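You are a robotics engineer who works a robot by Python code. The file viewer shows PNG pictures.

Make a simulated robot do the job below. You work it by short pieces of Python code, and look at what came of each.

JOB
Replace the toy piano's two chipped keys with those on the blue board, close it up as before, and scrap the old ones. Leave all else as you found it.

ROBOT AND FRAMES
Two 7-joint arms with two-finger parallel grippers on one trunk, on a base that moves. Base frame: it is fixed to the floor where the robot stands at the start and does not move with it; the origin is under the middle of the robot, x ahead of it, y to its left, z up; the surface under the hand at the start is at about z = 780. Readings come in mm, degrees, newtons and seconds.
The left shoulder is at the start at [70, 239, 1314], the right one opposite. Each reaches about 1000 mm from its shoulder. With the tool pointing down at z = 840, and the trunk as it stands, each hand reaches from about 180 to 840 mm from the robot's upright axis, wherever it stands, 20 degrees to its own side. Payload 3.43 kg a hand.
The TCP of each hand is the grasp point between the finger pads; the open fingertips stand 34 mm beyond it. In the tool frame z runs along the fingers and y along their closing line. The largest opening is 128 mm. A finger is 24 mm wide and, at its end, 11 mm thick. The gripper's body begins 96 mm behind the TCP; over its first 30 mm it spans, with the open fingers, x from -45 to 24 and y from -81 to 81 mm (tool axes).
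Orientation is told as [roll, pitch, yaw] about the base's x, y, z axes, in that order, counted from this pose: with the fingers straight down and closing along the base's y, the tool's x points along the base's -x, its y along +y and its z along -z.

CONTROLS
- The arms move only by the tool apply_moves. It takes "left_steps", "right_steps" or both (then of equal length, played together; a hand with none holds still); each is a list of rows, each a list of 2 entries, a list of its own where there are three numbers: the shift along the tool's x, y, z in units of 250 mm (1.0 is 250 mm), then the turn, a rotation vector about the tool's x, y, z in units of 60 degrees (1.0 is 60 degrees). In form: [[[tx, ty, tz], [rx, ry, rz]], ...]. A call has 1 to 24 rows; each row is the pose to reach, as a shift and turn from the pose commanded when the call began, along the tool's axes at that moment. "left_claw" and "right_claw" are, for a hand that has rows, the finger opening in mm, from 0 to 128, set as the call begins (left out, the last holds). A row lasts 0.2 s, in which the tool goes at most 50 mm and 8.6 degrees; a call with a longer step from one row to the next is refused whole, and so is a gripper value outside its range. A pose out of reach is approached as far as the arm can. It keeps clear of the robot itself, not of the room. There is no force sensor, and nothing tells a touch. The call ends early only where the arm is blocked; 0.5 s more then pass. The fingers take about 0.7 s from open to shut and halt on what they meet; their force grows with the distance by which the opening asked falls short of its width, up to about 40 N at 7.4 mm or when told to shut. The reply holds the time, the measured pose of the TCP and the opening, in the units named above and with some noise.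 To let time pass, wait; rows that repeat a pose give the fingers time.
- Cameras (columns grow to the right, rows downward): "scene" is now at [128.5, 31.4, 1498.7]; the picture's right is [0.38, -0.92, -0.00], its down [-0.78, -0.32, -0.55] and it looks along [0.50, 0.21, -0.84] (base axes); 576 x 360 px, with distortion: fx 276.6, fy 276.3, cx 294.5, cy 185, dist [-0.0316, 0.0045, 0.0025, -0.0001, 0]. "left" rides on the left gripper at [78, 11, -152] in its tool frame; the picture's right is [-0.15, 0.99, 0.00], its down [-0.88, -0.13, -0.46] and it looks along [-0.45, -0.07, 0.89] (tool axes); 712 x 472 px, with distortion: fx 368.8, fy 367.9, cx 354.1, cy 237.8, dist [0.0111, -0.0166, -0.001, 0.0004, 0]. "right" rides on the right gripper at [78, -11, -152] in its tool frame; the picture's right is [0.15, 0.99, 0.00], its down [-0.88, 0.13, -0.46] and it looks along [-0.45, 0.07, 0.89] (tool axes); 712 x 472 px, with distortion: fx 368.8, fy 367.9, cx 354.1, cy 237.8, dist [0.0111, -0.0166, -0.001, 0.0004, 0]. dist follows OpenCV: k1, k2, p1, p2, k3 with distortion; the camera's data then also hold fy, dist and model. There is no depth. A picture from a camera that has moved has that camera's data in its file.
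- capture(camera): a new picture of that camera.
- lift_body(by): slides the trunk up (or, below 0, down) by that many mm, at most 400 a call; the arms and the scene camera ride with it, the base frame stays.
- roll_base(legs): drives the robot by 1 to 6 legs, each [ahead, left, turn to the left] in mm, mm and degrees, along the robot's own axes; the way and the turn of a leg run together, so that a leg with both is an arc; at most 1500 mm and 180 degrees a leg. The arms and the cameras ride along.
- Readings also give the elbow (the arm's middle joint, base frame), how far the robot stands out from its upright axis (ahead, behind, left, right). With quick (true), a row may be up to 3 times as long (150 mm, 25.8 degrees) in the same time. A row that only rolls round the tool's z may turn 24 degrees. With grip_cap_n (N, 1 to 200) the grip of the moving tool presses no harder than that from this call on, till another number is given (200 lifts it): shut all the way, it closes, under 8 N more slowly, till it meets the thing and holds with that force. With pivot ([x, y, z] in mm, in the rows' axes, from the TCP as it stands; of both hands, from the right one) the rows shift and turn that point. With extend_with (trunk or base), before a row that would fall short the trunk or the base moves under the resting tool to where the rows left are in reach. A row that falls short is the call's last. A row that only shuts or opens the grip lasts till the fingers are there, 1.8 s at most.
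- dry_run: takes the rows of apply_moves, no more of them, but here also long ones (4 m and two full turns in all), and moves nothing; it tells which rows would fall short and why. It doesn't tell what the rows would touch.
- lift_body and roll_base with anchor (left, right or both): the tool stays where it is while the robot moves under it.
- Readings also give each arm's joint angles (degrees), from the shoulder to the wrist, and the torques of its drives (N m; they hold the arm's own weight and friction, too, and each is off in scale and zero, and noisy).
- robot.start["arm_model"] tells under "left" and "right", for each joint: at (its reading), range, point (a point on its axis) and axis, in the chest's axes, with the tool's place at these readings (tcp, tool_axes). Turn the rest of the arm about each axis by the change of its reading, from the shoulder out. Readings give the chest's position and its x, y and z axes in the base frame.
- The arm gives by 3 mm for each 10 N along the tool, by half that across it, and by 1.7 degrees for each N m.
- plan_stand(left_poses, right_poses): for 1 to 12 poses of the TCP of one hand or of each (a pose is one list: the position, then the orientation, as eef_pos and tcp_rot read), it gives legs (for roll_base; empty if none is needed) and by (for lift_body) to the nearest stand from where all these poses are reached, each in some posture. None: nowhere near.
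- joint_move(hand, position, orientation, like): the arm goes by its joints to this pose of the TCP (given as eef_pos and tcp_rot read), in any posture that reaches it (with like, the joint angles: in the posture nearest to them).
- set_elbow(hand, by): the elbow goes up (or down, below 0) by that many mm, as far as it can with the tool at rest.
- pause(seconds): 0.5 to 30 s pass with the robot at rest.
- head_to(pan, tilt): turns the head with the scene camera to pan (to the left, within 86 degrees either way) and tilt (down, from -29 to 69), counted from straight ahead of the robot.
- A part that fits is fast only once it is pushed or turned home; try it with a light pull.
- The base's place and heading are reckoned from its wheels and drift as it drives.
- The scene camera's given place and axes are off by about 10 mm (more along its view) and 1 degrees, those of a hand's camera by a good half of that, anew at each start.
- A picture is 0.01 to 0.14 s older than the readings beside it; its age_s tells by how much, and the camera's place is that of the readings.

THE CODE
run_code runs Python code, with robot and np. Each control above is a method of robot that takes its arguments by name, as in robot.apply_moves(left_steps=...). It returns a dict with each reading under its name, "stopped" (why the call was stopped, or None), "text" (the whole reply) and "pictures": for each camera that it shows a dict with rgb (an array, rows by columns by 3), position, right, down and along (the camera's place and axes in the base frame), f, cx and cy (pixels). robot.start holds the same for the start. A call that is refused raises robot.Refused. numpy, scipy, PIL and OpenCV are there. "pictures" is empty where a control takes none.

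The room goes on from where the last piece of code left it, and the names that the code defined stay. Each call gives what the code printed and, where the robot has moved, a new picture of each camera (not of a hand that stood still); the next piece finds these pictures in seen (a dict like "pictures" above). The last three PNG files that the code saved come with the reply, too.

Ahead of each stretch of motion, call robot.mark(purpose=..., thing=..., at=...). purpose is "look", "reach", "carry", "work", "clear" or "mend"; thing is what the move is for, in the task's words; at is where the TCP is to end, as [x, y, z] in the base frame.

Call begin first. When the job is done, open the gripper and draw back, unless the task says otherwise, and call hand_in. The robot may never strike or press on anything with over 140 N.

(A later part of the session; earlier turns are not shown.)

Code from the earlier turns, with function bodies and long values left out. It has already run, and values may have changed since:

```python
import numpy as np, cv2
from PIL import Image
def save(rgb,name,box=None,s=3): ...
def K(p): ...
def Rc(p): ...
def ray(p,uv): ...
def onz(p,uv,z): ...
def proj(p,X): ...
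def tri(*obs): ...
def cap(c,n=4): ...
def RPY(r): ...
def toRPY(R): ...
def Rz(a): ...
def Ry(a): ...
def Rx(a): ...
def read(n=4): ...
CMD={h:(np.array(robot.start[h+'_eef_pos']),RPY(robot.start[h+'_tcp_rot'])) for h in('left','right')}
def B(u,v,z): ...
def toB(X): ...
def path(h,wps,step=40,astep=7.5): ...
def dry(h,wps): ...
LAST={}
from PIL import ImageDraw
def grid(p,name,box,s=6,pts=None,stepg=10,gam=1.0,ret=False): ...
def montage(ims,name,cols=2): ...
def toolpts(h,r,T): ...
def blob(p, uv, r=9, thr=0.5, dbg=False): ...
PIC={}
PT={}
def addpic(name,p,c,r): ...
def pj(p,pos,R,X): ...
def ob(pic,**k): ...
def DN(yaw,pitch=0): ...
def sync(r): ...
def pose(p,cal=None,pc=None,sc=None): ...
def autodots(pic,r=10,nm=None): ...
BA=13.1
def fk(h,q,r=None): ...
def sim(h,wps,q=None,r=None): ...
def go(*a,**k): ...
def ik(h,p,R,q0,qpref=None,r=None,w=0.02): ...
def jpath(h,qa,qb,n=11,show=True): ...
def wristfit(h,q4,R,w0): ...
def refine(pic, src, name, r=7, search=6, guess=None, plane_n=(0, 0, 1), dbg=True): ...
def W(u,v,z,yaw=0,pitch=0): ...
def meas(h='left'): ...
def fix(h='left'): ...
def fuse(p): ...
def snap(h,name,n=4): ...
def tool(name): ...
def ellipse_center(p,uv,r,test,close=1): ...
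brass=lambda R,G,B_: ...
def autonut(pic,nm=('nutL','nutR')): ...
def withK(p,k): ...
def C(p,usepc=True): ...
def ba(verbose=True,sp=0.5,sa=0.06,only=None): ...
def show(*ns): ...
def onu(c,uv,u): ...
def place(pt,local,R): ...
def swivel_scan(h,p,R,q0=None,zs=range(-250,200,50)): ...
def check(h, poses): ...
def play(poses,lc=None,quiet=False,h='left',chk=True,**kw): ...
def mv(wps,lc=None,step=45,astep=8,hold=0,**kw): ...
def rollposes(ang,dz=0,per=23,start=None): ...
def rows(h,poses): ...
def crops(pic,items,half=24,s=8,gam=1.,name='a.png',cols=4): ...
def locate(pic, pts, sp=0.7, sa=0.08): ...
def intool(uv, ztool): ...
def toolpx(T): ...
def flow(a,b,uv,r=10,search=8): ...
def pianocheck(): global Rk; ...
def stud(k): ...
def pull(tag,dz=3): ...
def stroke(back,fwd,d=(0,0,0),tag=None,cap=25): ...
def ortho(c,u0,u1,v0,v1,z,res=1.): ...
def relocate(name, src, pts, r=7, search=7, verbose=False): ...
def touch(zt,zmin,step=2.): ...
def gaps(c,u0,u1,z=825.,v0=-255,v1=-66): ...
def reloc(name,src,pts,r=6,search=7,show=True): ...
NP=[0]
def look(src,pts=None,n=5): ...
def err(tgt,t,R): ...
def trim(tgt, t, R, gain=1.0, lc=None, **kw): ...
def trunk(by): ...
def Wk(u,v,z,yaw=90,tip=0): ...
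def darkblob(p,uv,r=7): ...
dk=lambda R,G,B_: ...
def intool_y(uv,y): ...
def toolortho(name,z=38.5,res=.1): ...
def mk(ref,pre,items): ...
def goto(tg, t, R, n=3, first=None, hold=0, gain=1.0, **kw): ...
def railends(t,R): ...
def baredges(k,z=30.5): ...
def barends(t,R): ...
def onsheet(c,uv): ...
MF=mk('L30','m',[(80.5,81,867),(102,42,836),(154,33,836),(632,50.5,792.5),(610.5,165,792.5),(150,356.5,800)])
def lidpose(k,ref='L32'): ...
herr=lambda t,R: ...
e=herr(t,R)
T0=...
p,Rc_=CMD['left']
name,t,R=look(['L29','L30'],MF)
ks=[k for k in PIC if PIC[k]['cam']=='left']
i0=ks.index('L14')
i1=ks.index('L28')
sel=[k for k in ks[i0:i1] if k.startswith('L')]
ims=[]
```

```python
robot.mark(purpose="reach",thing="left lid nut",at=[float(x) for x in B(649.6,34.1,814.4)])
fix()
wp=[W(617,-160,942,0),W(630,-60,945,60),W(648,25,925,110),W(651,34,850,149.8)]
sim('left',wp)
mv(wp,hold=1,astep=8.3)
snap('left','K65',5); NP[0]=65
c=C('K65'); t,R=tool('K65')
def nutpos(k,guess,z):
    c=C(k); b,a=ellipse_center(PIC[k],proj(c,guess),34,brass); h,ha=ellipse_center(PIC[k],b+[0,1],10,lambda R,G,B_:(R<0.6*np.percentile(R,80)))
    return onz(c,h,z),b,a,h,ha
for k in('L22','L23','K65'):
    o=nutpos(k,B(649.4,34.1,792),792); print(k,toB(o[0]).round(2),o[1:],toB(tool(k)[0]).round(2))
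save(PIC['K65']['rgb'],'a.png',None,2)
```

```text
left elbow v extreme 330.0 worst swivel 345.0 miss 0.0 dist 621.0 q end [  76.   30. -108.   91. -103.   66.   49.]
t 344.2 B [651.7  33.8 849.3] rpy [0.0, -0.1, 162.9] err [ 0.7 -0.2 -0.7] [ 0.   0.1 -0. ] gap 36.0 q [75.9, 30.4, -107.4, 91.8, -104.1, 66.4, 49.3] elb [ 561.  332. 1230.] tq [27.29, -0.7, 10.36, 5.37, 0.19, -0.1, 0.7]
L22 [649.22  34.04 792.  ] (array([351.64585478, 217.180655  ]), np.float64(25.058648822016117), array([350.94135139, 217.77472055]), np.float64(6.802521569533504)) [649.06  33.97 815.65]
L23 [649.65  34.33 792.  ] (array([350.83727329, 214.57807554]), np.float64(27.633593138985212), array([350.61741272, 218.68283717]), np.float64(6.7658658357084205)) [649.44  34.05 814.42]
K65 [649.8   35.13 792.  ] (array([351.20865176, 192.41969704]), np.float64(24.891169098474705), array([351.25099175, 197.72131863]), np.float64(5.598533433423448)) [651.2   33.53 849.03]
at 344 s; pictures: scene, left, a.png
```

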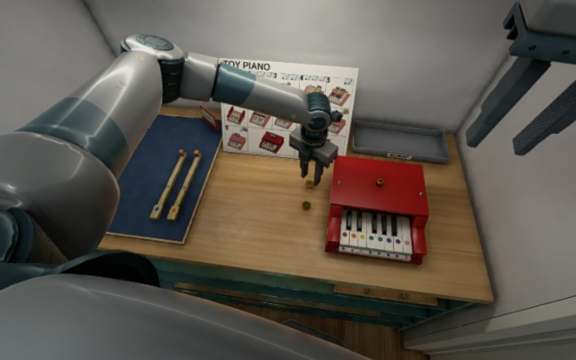

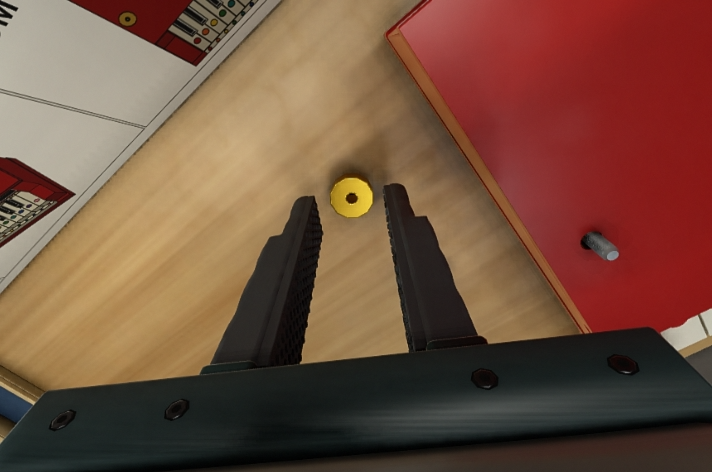

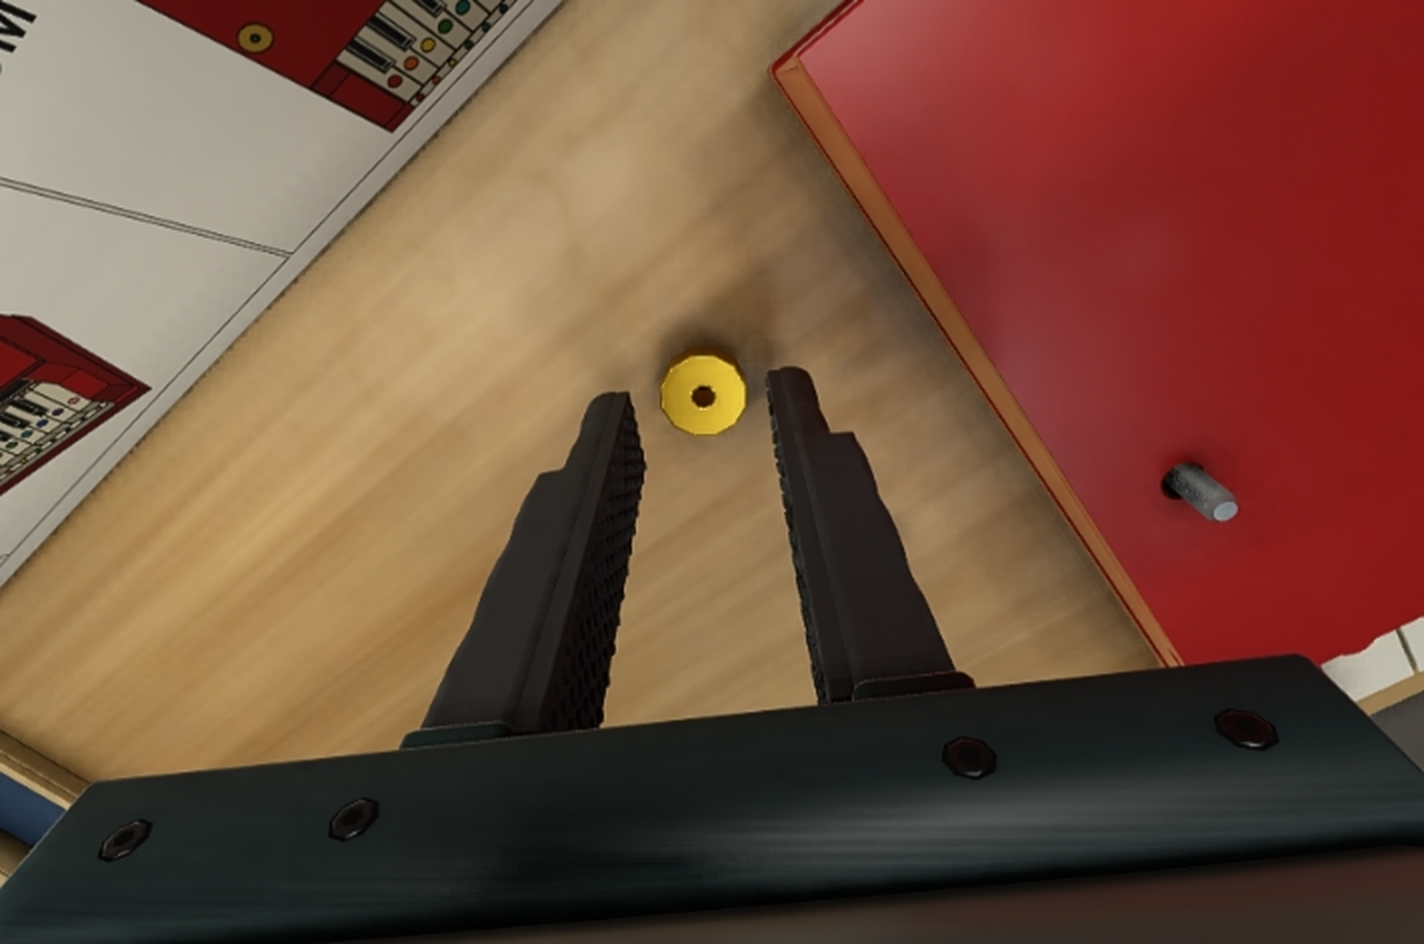

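```python
p,Rc_=CMD['left']; off=B(649.7-651.2,35.0-33.5,0)*.9
ps=[(p+off+[0,0,(815.0-849.0)*i/4],Rz(30.1*i/4)@Rc_) for i in range(1,5)]
play(ps)
snap('left','K66',5); NP[0]=66
o=nutpos('K66',B(649.6,34.6,792),792); print(o[1:],intool(o[3],22.5).round(2))
montage([grid(PIC[k],None,(311,175,391,255),8,None,10,1,True) for k in('L23','K66')],'a.png',2)
```

```text
t 345.5 B [651.1  33.9 814.8] rpy [-0.2, 0.3, -166.9] err [ 1.5 -1.4 -1.2] [ 0.3 -0.2  0.1] gap 36.0 q [70.9, 29.6, -104.7, 88.5, -108.1, 66.3, 78.1] elb [ 554.  326. 1197.] tq [26.7, -0.96, 10.68, 5.78, 0.12, -0.06, 0.69]
(array([351.05048575, 221.02092971]), np.float64(24.97096659455055), array([350.89179864, 221.22669683]), np.float64(6.63072794111899)) [-1.33 -0.41 22.5 ]
at 346 s; pictures: scene, left, a.png
```

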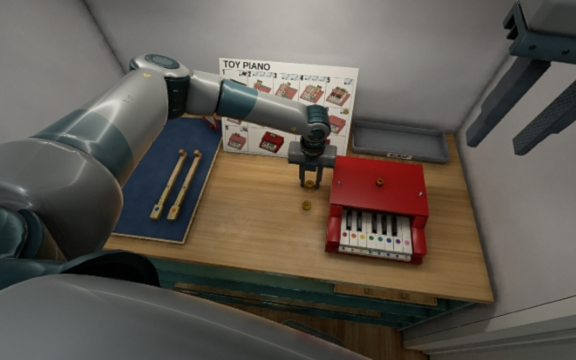

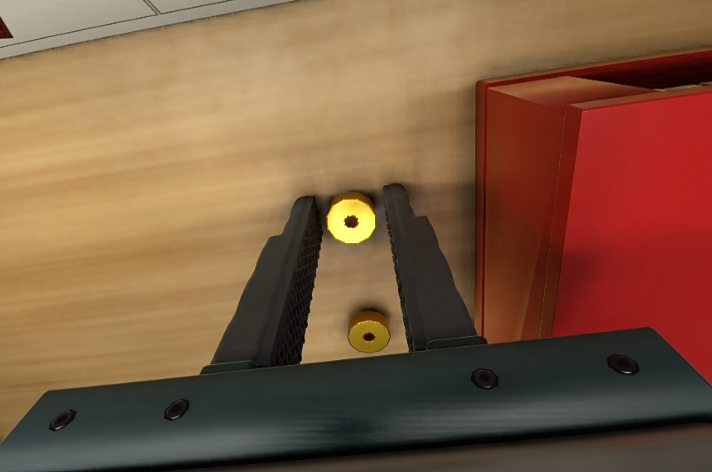

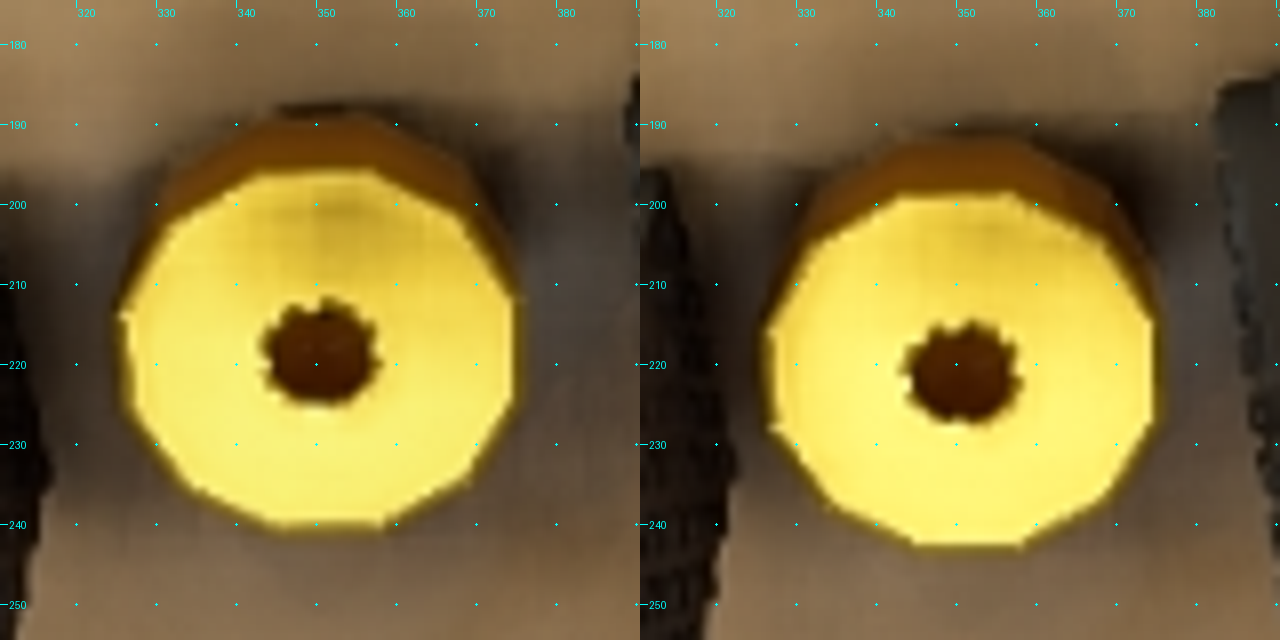

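```python
p,Rc_=CMD['left']
play([(p+Rc_@np.array([-1.3,-.3,0]),Rc_)],quiet=True,chk=False)
play([CMD['left']],lc=0,grip_cap_n=25)
snap('left','K67',4); NP[0]=67
holec=lambda k:ellipse_center(PIC[k],(351,219),11,lambda R,G,B_:(R<0.6*np.percentile(R,80)))
h,ha=holec('K67'); print(h,ha,intool(h,22.5).round(2))
if np.abs(intool(h,22.5)[:2]).max()<.9:
    robot.mark(purpose="carry",thing="left lid nut",at=[float(x) for x in B(603.1,-48.7,915.5)])
    fix()
    wp=[W(649,34,870,195),W(636,15,938,225),W(603.1,-48.7,948,250)]
    sim('left',wp)
    mv(wp,hold=1,astep=8.3)
    snap('left','K68',5); NP[0]=68
    print(holec('K68'))
    grid(PIC['K68'],'a.png',(0,0,712,400),2,None,20); grid(PIC['N5q'],'b.png',(0,0,712,400),2,None,20)
    montage([grid(PIC[k],None,(311,165,391,255),8,None,10,.7,True) for k in('L21','K68')],'c.png',2)
```

```text
t 346.8 B [648.9  36.1 815.6] rpy [0.0, 0.2, -167.1] err [ 0.5  0.4 -0.4] [ 0.  -0.2 -0.1] gap 24.4 q [70.8, 30.0, -104.6, 89.0, -108.2, 66.1, 78.1] elb [ 554.  324. 1198.] tq [27.52, -0.81, 9.82, 5.19, 0.34, 0.11, 0.61]
[350.98602122 218.47539554] 6.790080822562676 [ 0.23 -0.12 22.5 ]
left elbow v extreme 338.0 worst swivel 346.0 miss 0.0 dist 590.0 q end [  76.   25.  -95.  100. -104.   82.  160.]
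t 349.5 B [604.6 -48.1 949.1] rpy [-0.1, 0.0, -96.9] err [1.5 0.6 1.1] [ 0.   0.1 -0. ] gap 24.3 q [77.3, 24.7, -95.1, 100.7, -103.5, 82.1, 160.4] elb [ 572.  286. 1239.] tq [27.74, -2.34, 11.31, 5.02, 0.29, -0.02, 0.62]
(array([349.96545877, 219.80786084]), np.float64(4.664171017863029))
at 350 s; pictures: scene, left, a.png, b.png, c.png
```

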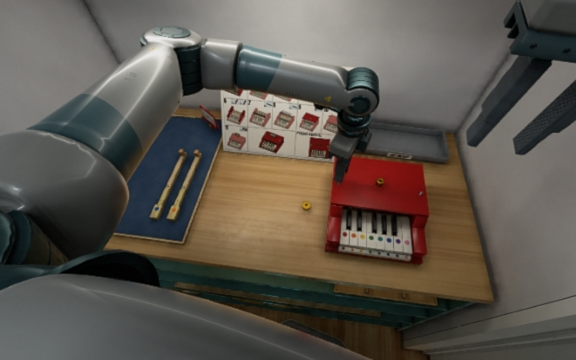

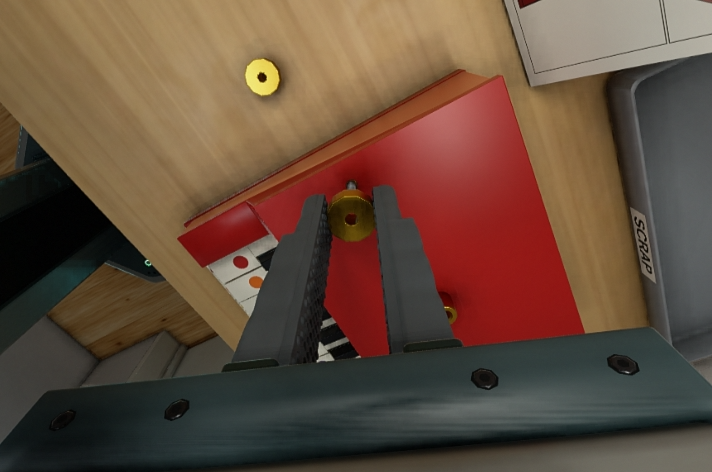

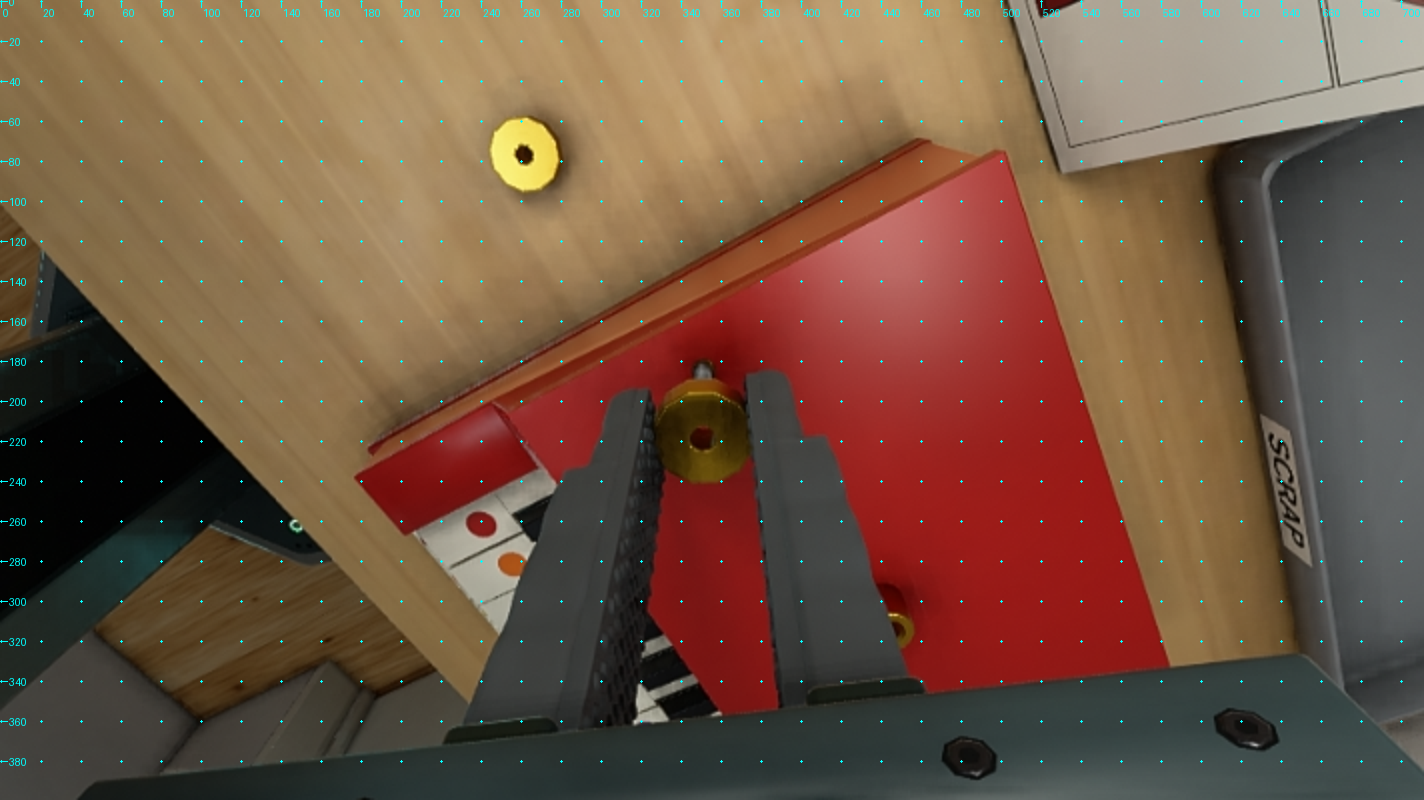

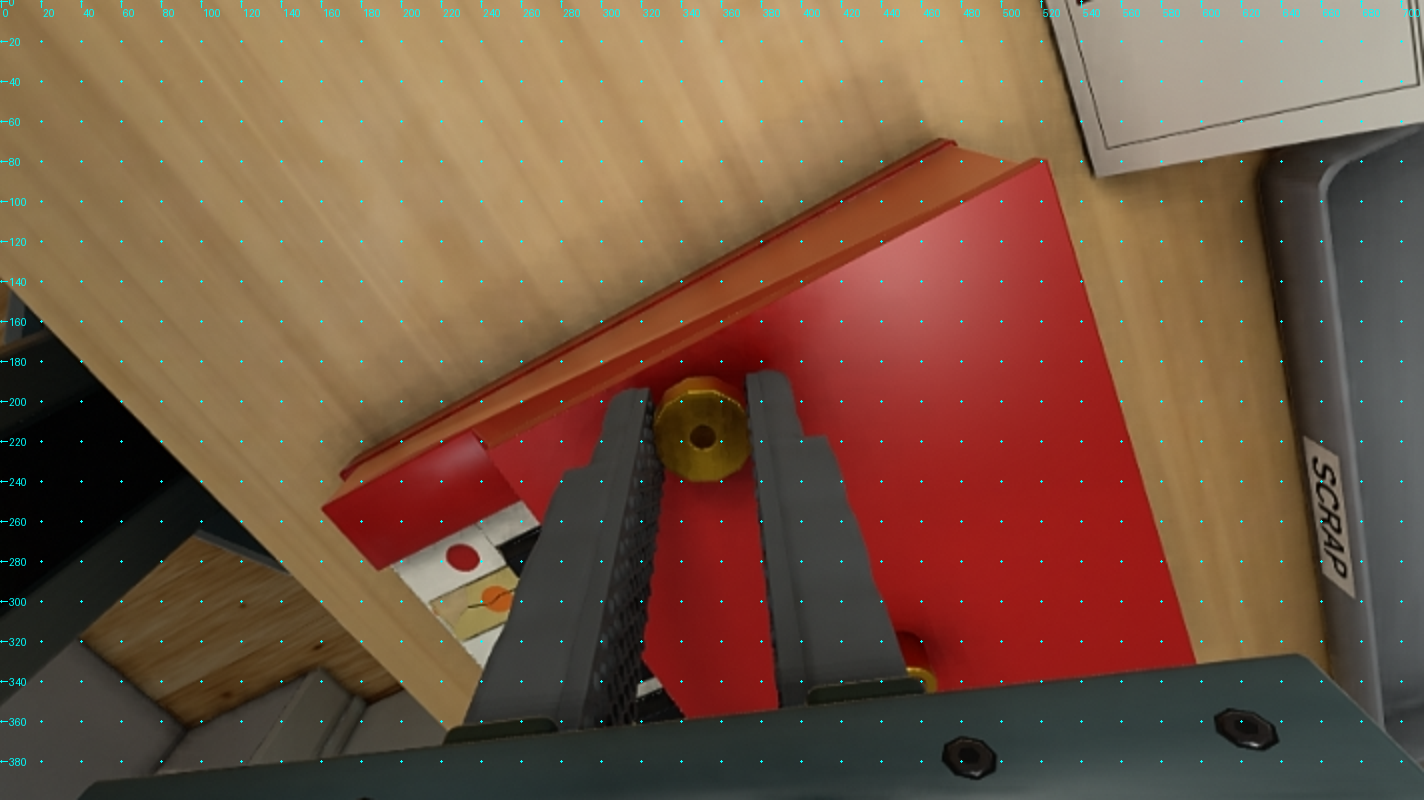

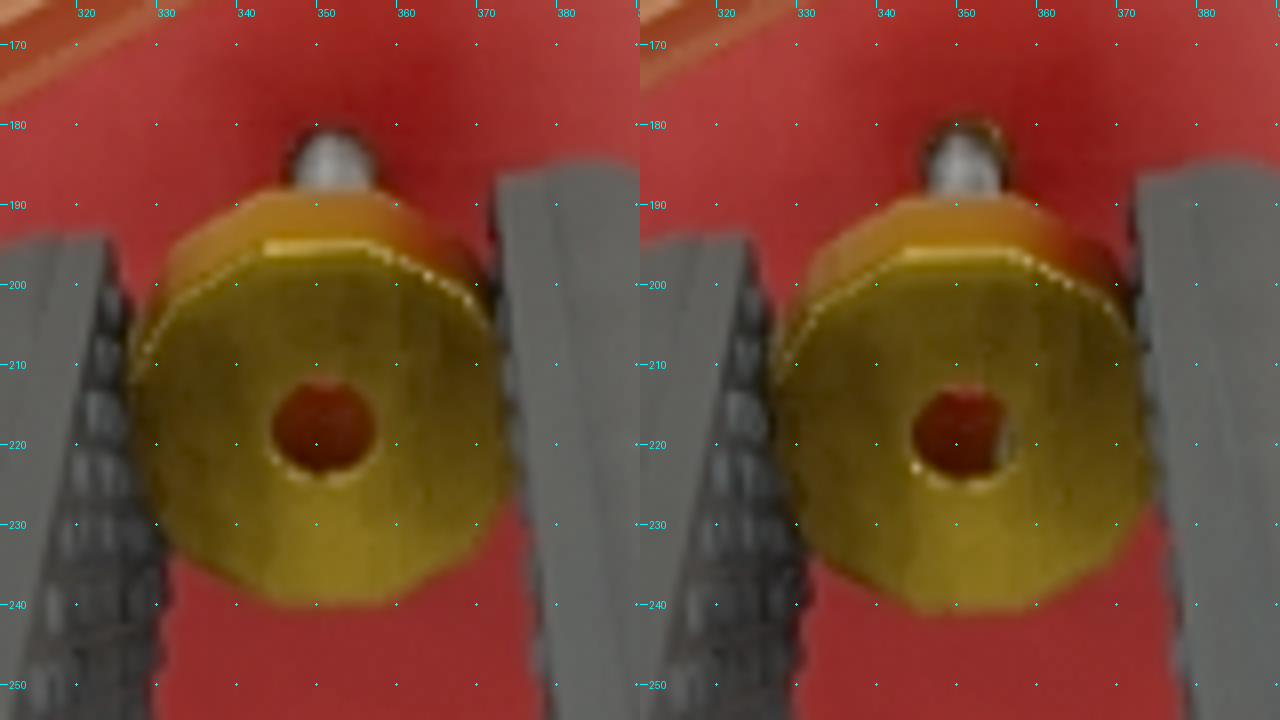

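```python
c=C('N5q'); UF=['red']+mk('N5q','u',[(547.5,88,780),(471,68.5,786),(160,254,836),(189.5,284.5,836),(652,220,796),(677,297,796),(663,289,806),(169.5,237,786),(235,215,867)])
PT['u20']=onsheet(c,(553,73.5)); ob('N5q',u20=(553,73.5)); UF.append('u20')
tq,Rq=reloc('N5q',['N5q'],UF)
for k in('N5p','N5e','N4e','N3e','L19','L21'): reloc(k,['N5q'],UF,r=5)
f=np.mean([flow('L21','K68',np.array(uv,float),7,3)[0] for uv in((350,197),(351,218),(351,238))],0); print('nut shift px',f)
nut0=intool(np.array([351.2,218.]),22.5); nutN=intool(np.array([351.2,218.])+f,22.5); print(nut0,nutN)
sl=np.mean([(lambda a:a[0]+a[1]@(nut0+[0,0,7]))(tool(k)) for k in('N5p','N5q','N5e')],0); print('stud',toB(sl))
t,R=reloc('K68',['L21','N5q'],UF,r=5)
nerr=lambda t,R,s,n:toB(t+R@(n+[0,0,14])-np.r_[s[:2],885.7]).round(2)
print(nerr(t,R,sl,nutN))
Rv=W(0,0,0,250)[1]; tg=place(np.r_[sl[:2],885.7+5],nutN+[0,0,14],Rv)
goto(tg,t,R,2,gain=.8,quiet=True)
name,t,R=look(['N5q','L21'],UF); print(nerr(t,R,sl,nutN))
```

```text
N5q 11 pts rms 0.03 bad [] pc [-0.    0.01  0.   -0.01 -0.02 -0.07] tool [602.64 -48.94 921.07] [ 7.0000e-02 -2.1000e-01 -1.0975e+02]
N5p 11 pts rms 0.1 bad [] pc [-0.01  0.05 -0.04 -0.43  0.2   0.31] tool [602.41 -49.38 916.92] [   0.14   -0.11 -109.71]
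N5e 11 pts rms 0.25 bad [] pc [-0.03  0.02  0.16 -0.47  0.22  0.48] tool [602.75 -49.19 915.86] [ 2.0000e-02 -2.0000e-01 -1.0997e+02]
N4e 11 pts rms 0.15 bad [] pc [-0.04  0.02  0.21 -0.56  0.44  0.45] tool [602.63 -49.24 914.95] [ 3.0000e-02 -3.2000e-01 -1.1015e+02]
N3e 11 pts rms 0.16 bad [] pc [-0.06  0.02  0.12  0.01  0.22  0.67] tool [602.41 -50.   914.52] [  -0.22   -0.29 -110.25]
L19 11 pts rms 0.19 bad [] pc [-0.06  0.08  0.09 -0.86  0.99  0.67] tool [602.91 -48.41 911.87] [  -0.23   -0.22 -110.51]
L21 11 pts rms 0.31 bad ['u5', 'u6', 'u8'] pc [-0.   -0.18  0.06  0.91  1.02  0.32] tool [603.94 -48.35 950.47] [-6.0000e-02  3.0000e-02 -1.1011e+02]
nut shift px [-0.04166667  0.83333333]
[ 0.47761199  0.03541547 22.5       ] [ 8.95724313e-03 -6.00319510e-02  2.25000000e+01]
stud [602.80561919 -48.83160797 888.44711661]
K68 11 pts rms 0.35 bad ['u5', 'u6', 'u8'] pc [ 0.03 -0.21 -0.07  0.72 -0.33  0.31] tool [605.13 -48.55 949.2 ] [-3.4000e-01 -1.0000e-02 -1.0997e+02]
[ 2.06  0.38 27.  ]
K69 11 pts rms 0.21 bad [] pc [ 0.   -0.13 -0.18 -0.37  0.11  1.16] tool [602.24 -47.78 927.  ] [   0.34   -0.21 -109.94]
[-0.46  0.88  4.8 ]
at 350 s; pictures: scene, left
```

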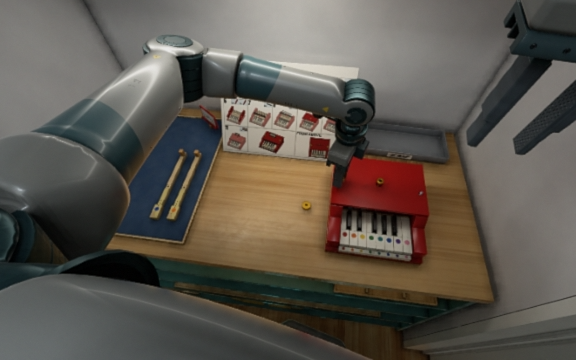

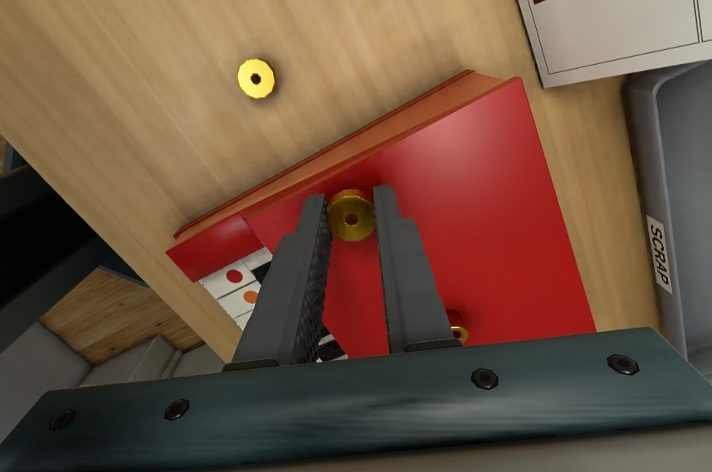

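```python
p,Rc_=CMD['left']
play([(p+B(.45,-.85,-2),Rc_)],quiet=True,chk=False)
name,t,R=look(['N5q','L21'],UF); e=nerr(t,R,sl,nutN); print(e)
if np.linalg.norm(e[:2])<.7:
    T0=np.array(LAST['left_joint torques'])
    trunk(-float(t[2]-917.5))
    name,t,R=look(['N5p','N5q'],UF); print(nerr(t,R,sl,nutN),(np.array(LAST['left_joint torques'])-T0).round(1))
    print([flow('K68',name,np.array(uv,float),7,3)[0] for uv in((350,197),(351,238))])
    montage([grid(PIC[k],None,(326,195,376,245),9,None,10,.6,True) for k in('N3e','N4e','N5e','N5p',name)],'a.png',3)
```

```text
K70 11 pts rms 0.17 bad [] pc [ 0.02 -0.09 -0.19 -0.53  0.08  0.79] tool [602.42 -49.34 924.56] [   0.37   -0.17 -109.96]
[-0.25 -0.66  2.36]
at 351 s; pictures: scene
```

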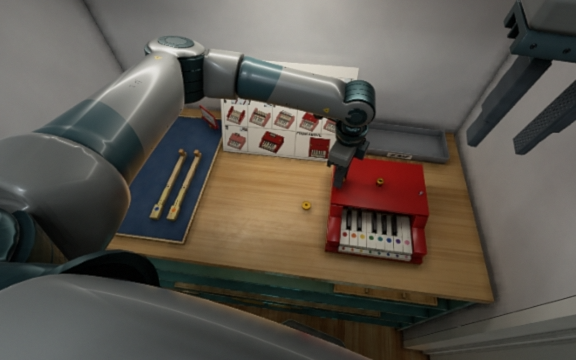

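```python
T0=np.array(LAST['left_joint torques'])
p,Rc_=CMD['left']
play([(p+B(.2,.3,-3.5),Rc_),(p+B(.2,.4,-7.5),Rc_)],chk=False)
name,t,R=look(['N5p','N5q'],UF); print(nerr(t,R,sl,nutN),(np.array(LAST['left_joint torques'])-T0).round(1))
print([flow('K68',name,np.array(uv,float),7,3)[0] for uv in((350,197),(351,238))])
montage([grid(PIC[k],None,(326,195,376,245),9,None,10,.6,True) for k in('N3e','N4e','N5e','N5p','N5q',name)],'a.png',3)
```

```text
t 351.9 B [602.6 -48.9 916.1] rpy [0.4, -0.2, -97.1] err [ 0.7  0.5 -0.4] [-0.2 -0.  -0.2] gap 24.3 q [75.2, 24.3, -97.1, 99.2, -106.2, 79.1, 160.4] elb [ 567.  282. 1223.] tq [27.57, -2.75, 11.46, 5.21, 0.09, -0.25, 0.62]
K71 11 pts rms 0.19 bad [] pc [-0.03 -0.03 -0.24 -0.46 -0.3   0.91] tool [602.73 -49.31 917.11] [   0.38   -0.13 -109.9 ]
[ 0.07 -0.6  -5.08] [ 0.1 -0.4  0.8 -0.5 -0.1 -0.2 -0. ]
[array([-0.125,  0.25 ]), array([-1.5 ,  0.25])]
at 352 s; pictures: scene, left, a.png
```

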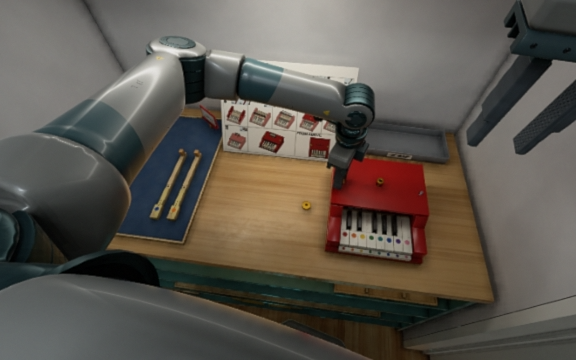

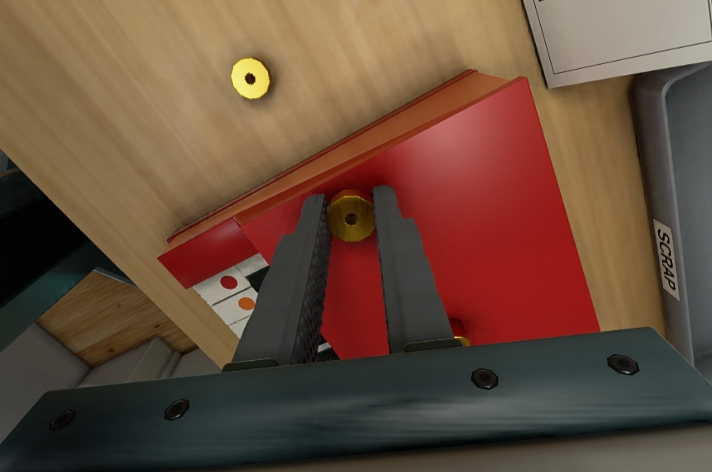

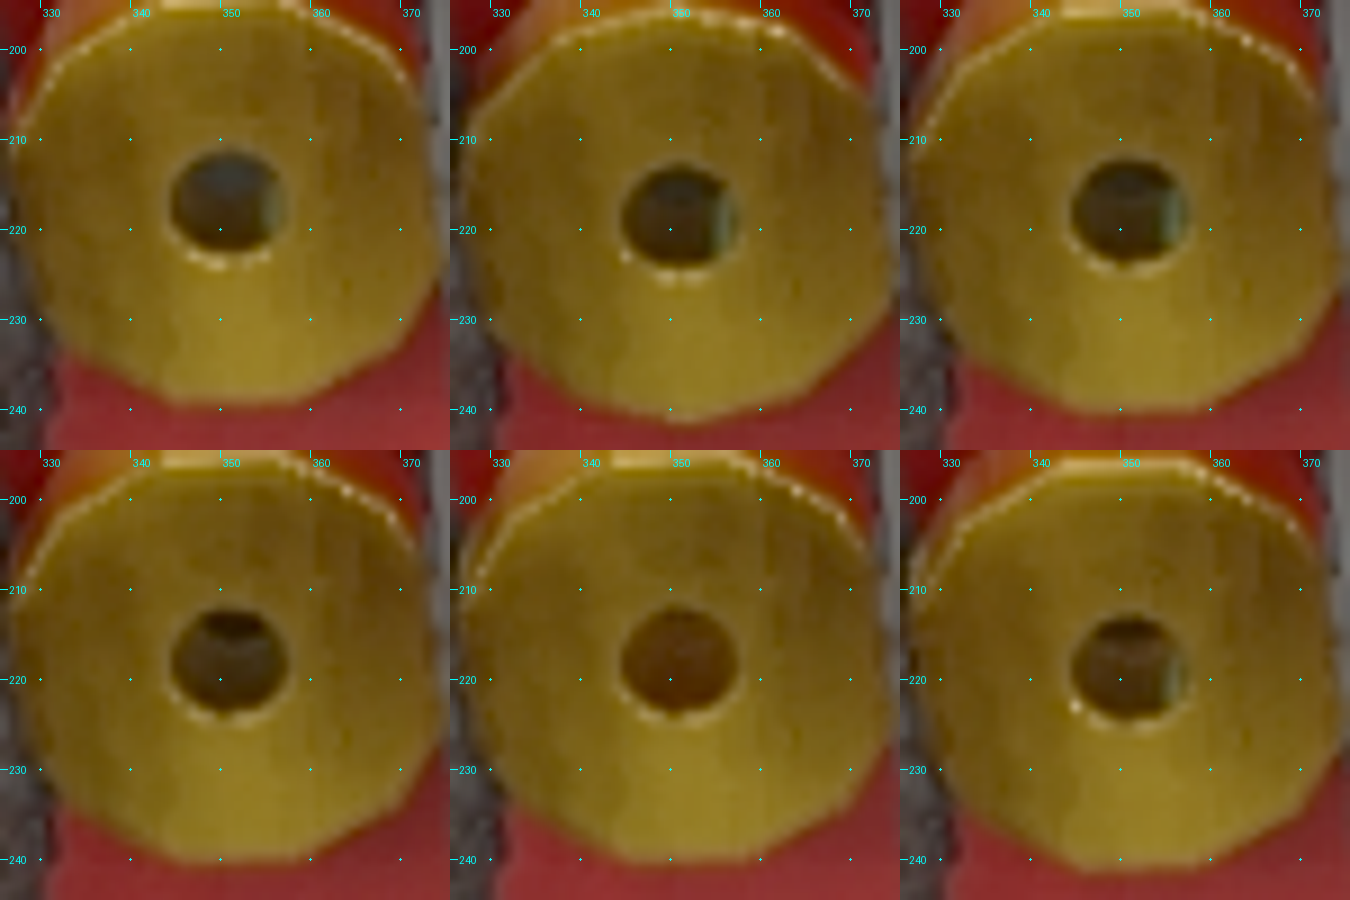

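```python
robot.mark(purpose="work",thing="left lid nut",at=[float(x) for x in B(603.1,-48.7,911.5)])
p,Rc_=CMD['left']
play([(p+B(0,.2,-3.6),Rc_)],chk=False)
name,t,R=look(['N5e','N5q'],UF); print((np.array(LAST['left_joint torques'])-T0).round(1))
z_thread=t[2]
play(rollposes(324))
snap('left','S1e',4)
UF2=None
montage([grid(PIC[k],None,(316,185,386,255),7,None,10,.6,True) for k in('L17','N2c','N3c','N4o','N5o','S1e')],'a.png',3)
```

```text
t 352.4 B [603.3 -47.5 914.7] rpy [0.4, -0.1, -97.1] err [1.4 1.7 1.8] [-0.1 -0.  -0.2] gap 24.3 q [75.1, 24.2, -97.1, 99.1, -106.3, 79.1, 160.3] elb [ 570.  283. 1224.] tq [25.97, -3.4, 11.1, 4.86, -0.13, -0.66, 0.6]
K72 11 pts rms 0.19 bad [] pc [-0.09 -0.09 -0.25 -0.84 -0.45  0.9 ] tool [602.54 -48.98 915.86] [   0.32    0.   -109.93]
[-1.5 -1.1  0.4 -0.9 -0.3 -0.7 -0. ]
t 356.1 B [604.1 -49.5 914. ] rpy [0.2, -0.1, -60.6] err [ 2.2 -0.3  1.1] [0.  0.1 0.3] gap 24.3 q [89.8, 19.7, -118.6, 99.0, -95.6, 61.6, -159.7] elb [ 584.  250. 1313.] tq [26.84, -4.08, 10.18, 5.02, 0.55, -0.4, 0.61]
at 356 s; pictures: scene, left, a.png
```

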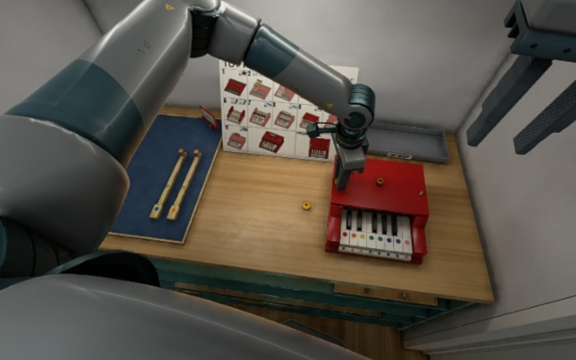

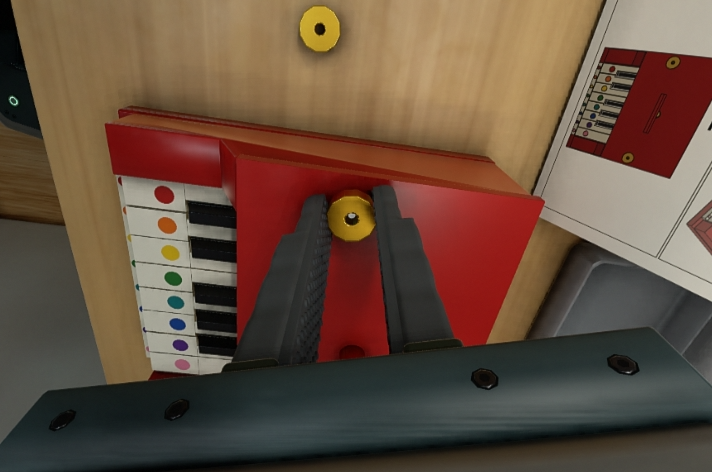

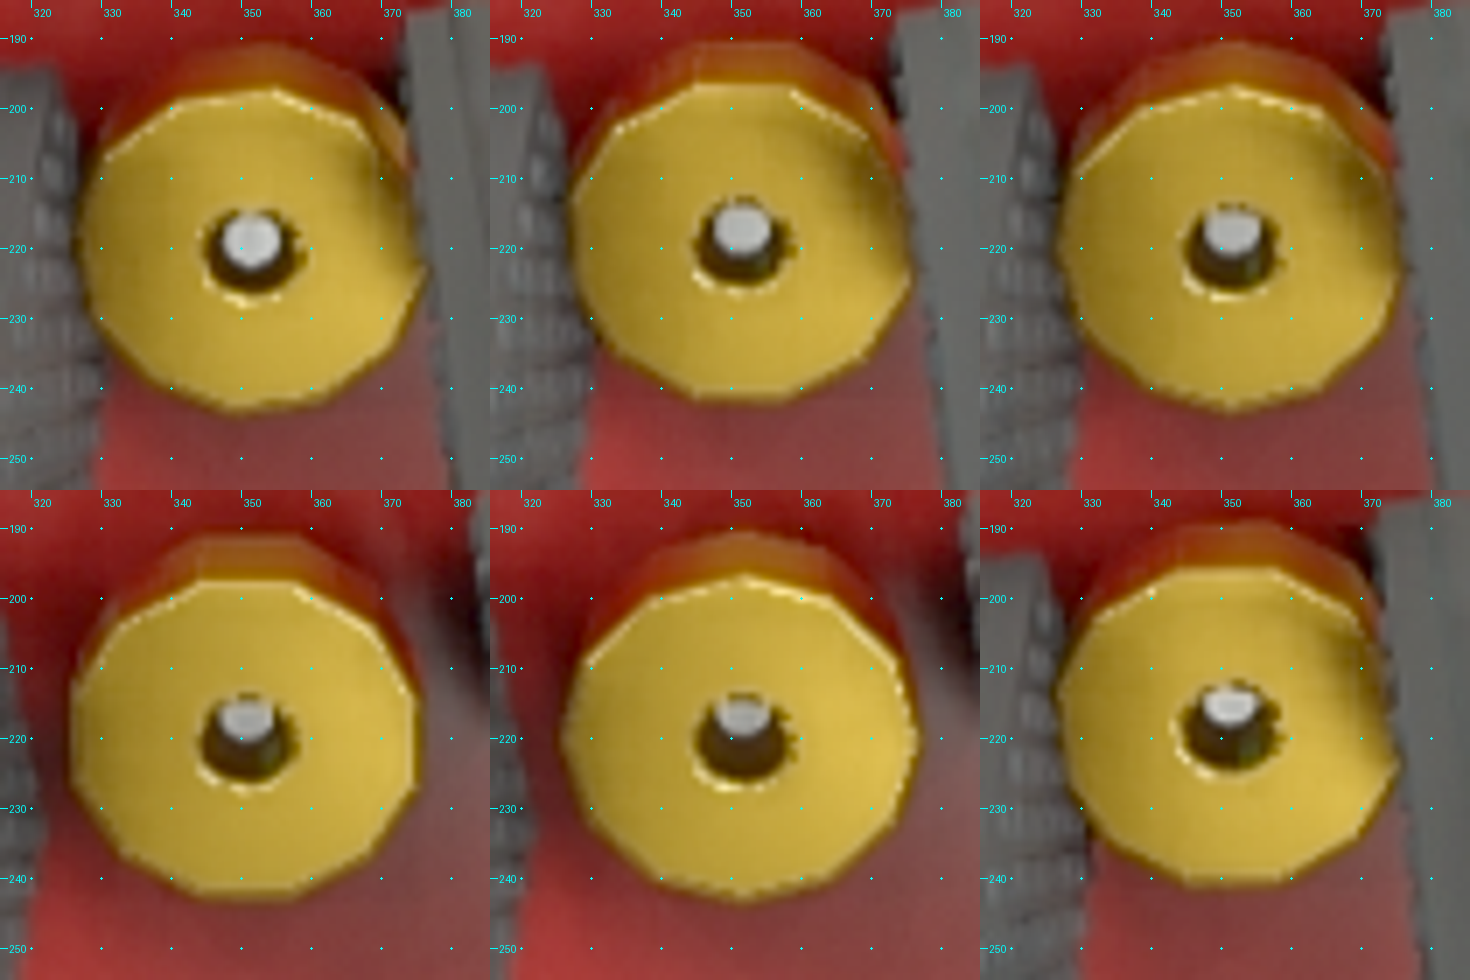

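```python
def depth(k):
    # px from the far edge of the stud's tip to the far edge of the nut's hole
    im=PIC[k]['rgb'].astype(np.float32); b,_=ellipse_center(PIC[k],(351,219),30,brass)
    big=cv2.resize(im[195:245,326:376],None,fx=8,fy=8,interpolation=cv2.INTER_CUBIC); Bc=big[...,2]; Rc0=big[...,0]
    yy,xx=np.mgrid[:400,:400]; m=((xx/8+326-351)**2+(yy/8+195-218)**2<9**2); w=(Bc>.75*Rc0)&(Bc>.55*Bc[m].max())&m
    cx=int(xx[w].mean()); pb=Bc[:,cx-10:cx+11].mean(1); pr=(Rc0-Bc)[:,cx-10:cx+11].mean(1); y=int(yy[w].mean()); top=pb[y-6:y+6].max()
    lo=pb[y:y+70].min(); i=y
    while pb[i]>(top+lo)/2: i+=1
    j=i+8; ref=np.median(pr[i+75:i+110]); l2=pr[i:i+30].mean()
    while pr[j]<(ref+l2)/2: j+=1
    return (j-i)/8
print({k:depth(k) for k in('L16','L17','N2o','N2c','N3o','N3c','N4o','N5o','S1e')})
def nutoff(k):
    im=PIC[k]; h,ha=ellipse_center(im,(351,219),12,lambda R,G,B_:(R<0.6*np.percentile(R,80))|(B_>0.7*R)); return h,ha
def screw(tag,back=-324,fwd=324,cap=25,ztool=None):
    play([CMD['left']],lc=36,quiet=True)
    play(rollposes(back),quiet=True)
    snap('left',tag+'o',3); t,R=tool(tag+'o')
    h,ha=nutoff(tag+'o'); o=intool(h,ztool); print('nut in tool',o.round(2),round(ha,1))
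    p,Rc_=CMD['left']
    if np.linalg.norm(o[:2])>.8 and np.linalg.norm(o[:2])<4: p=p+Rc_@np.r_[o[:2]*.8,0]
    play([(p,Rc_)],lc=0,grip_cap_n=cap,quiet=True,chk=False)
    play(rollposes(fwd))
    snap('left',tag+'e',4); print(tag,'depth',depth(tag+'e'))
screw('S2',ztool=21.5)
montage([grid(PIC[k],None,(316,185,386,255),7,None,10,.6,True) for k in('S1e','S2o','S2e')],'a.png',3)
```

```text
{'L16': 4.25, 'L17': 4.0, 'N2o': 4.5, 'N2c': 4.625, 'N3o': 5.375, 'N3c': 5.25, 'N4o': 6.125, 'N5o': 6.625, 'S1e': 6.875}
nut in tool [ 1.15e+00 -2.00e-02  2.15e+01] 6.1
t 365.0 B [604.5 -48.5 911.5] rpy [-0.1, -0.3, -60.6] err [ 2.3 -0.2 -1.4] [-0.3  0.3  0.3] gap 24.4 q [89.1, 20.1, -117.9, 98.9, -96.0, 61.9, -160.1] elb [ 582.  250. 1309.] tq [30.83, -2.75, 11.77, 4.89, 0.24, 0.22, 0.72]
S2 depth 5.875
at 365 s; pictures: scene, a.png
```

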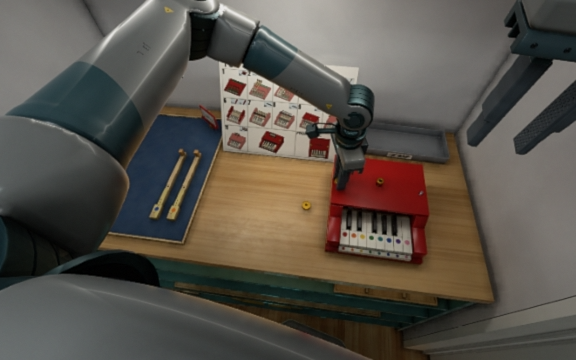

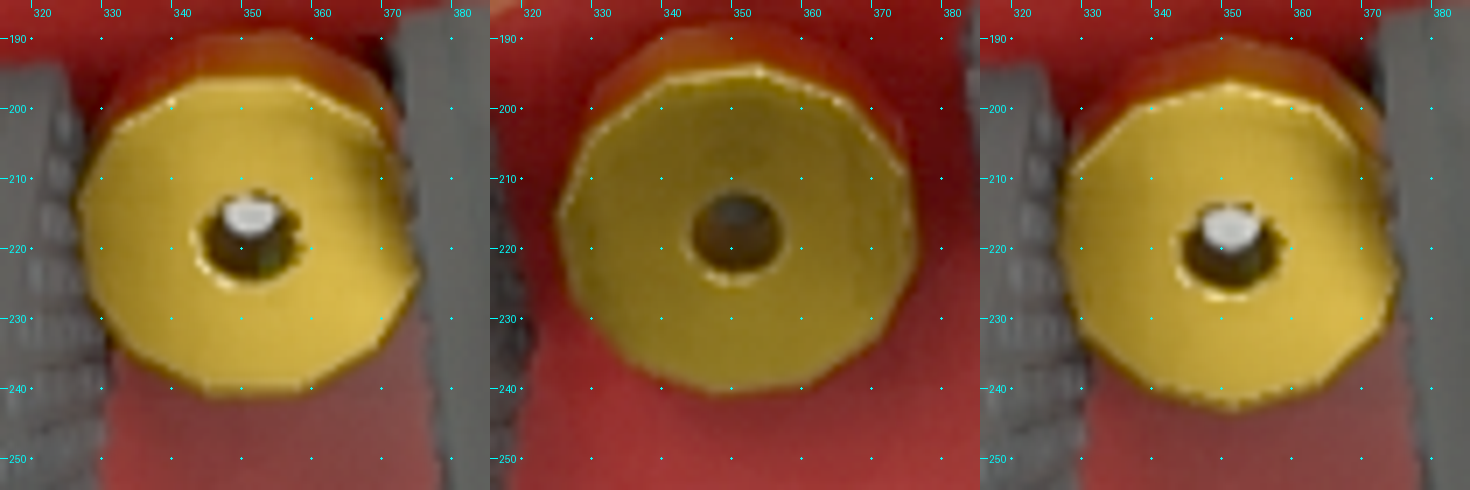

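```python
def screw(tag,back=-324,fwd=324,cap=25,ztool=21.5,dz=-.9):
    p,Rc_=CMD['left']
    play([(p+[0,0,dz],Rc_)],lc=36,quiet=True,chk=False)
    play(rollposes(back),quiet=True)
    snap('left',tag+'o',3)
    h,ha=nutoff(tag+'o'); o=intool(h,ztool); print('nut in tool',o.round(2),round(ha,1))
    p,Rc_=CMD['left']
    if np.linalg.norm(o[:2])>.8 and np.linalg.norm(o[:2])<4: p=p+Rc_@np.r_[o[:2]*.8,0]
    play([(p,Rc_)],lc=0,grip_cap_n=cap,quiet=True,chk=False)
    snap('left',tag+'c',3)
    play(rollposes(fwd))
    snap('left',tag+'e',4)
    try: print(tag,'depth',depth(tag+'e'))
    except Exception as ex: print('no depth')
screw('S3')
if depth('S3e')>4.9: screw('S4')
montage([grid(PIC[k],None,(316,185,386,255),7,None,10,.6,True) for k in('S3c','S3e','N3c','S4c','S4e','N2c') if k in PIC],'a.png',3)
```

```text
nut in tool [ 0.49  0.12 21.5 ] 6.0
t 374.5 B [602.6 -48.8 910.8] rpy [-0.1, -0.3, -60.7] err [ 0.4 -0.4 -1.2] [-0.3  0.3  0.2] gap 24.4 q [89.7, 19.6, -119.0, 98.7, -95.4, 61.0, -160.2] elb [ 587.  246. 1312.] tq [28.84, -4.93, 11.05, 4.33, 0.13, -0.81, 0.62]
S3 depth 5.125
nut in tool [ 0.25 -0.46 21.5 ] 6.0
t 383.9 B [603.  -49.  910.4] rpy [-0.3, -0.2, -60.7] err [ 0.7 -0.7 -0.7] [-0.3  0.5  0.2] gap 24.2 q [89.4, 20.0, -118.3, 98.9, -95.5, 61.8, -160.2] elb [ 585.  248. 1310.] tq [31.09, -2.89, 12.46, 4.49, 0.26, 0.0, 0.71]
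S4 depth 4.5
at 384 s; pictures: scene, a.png
```

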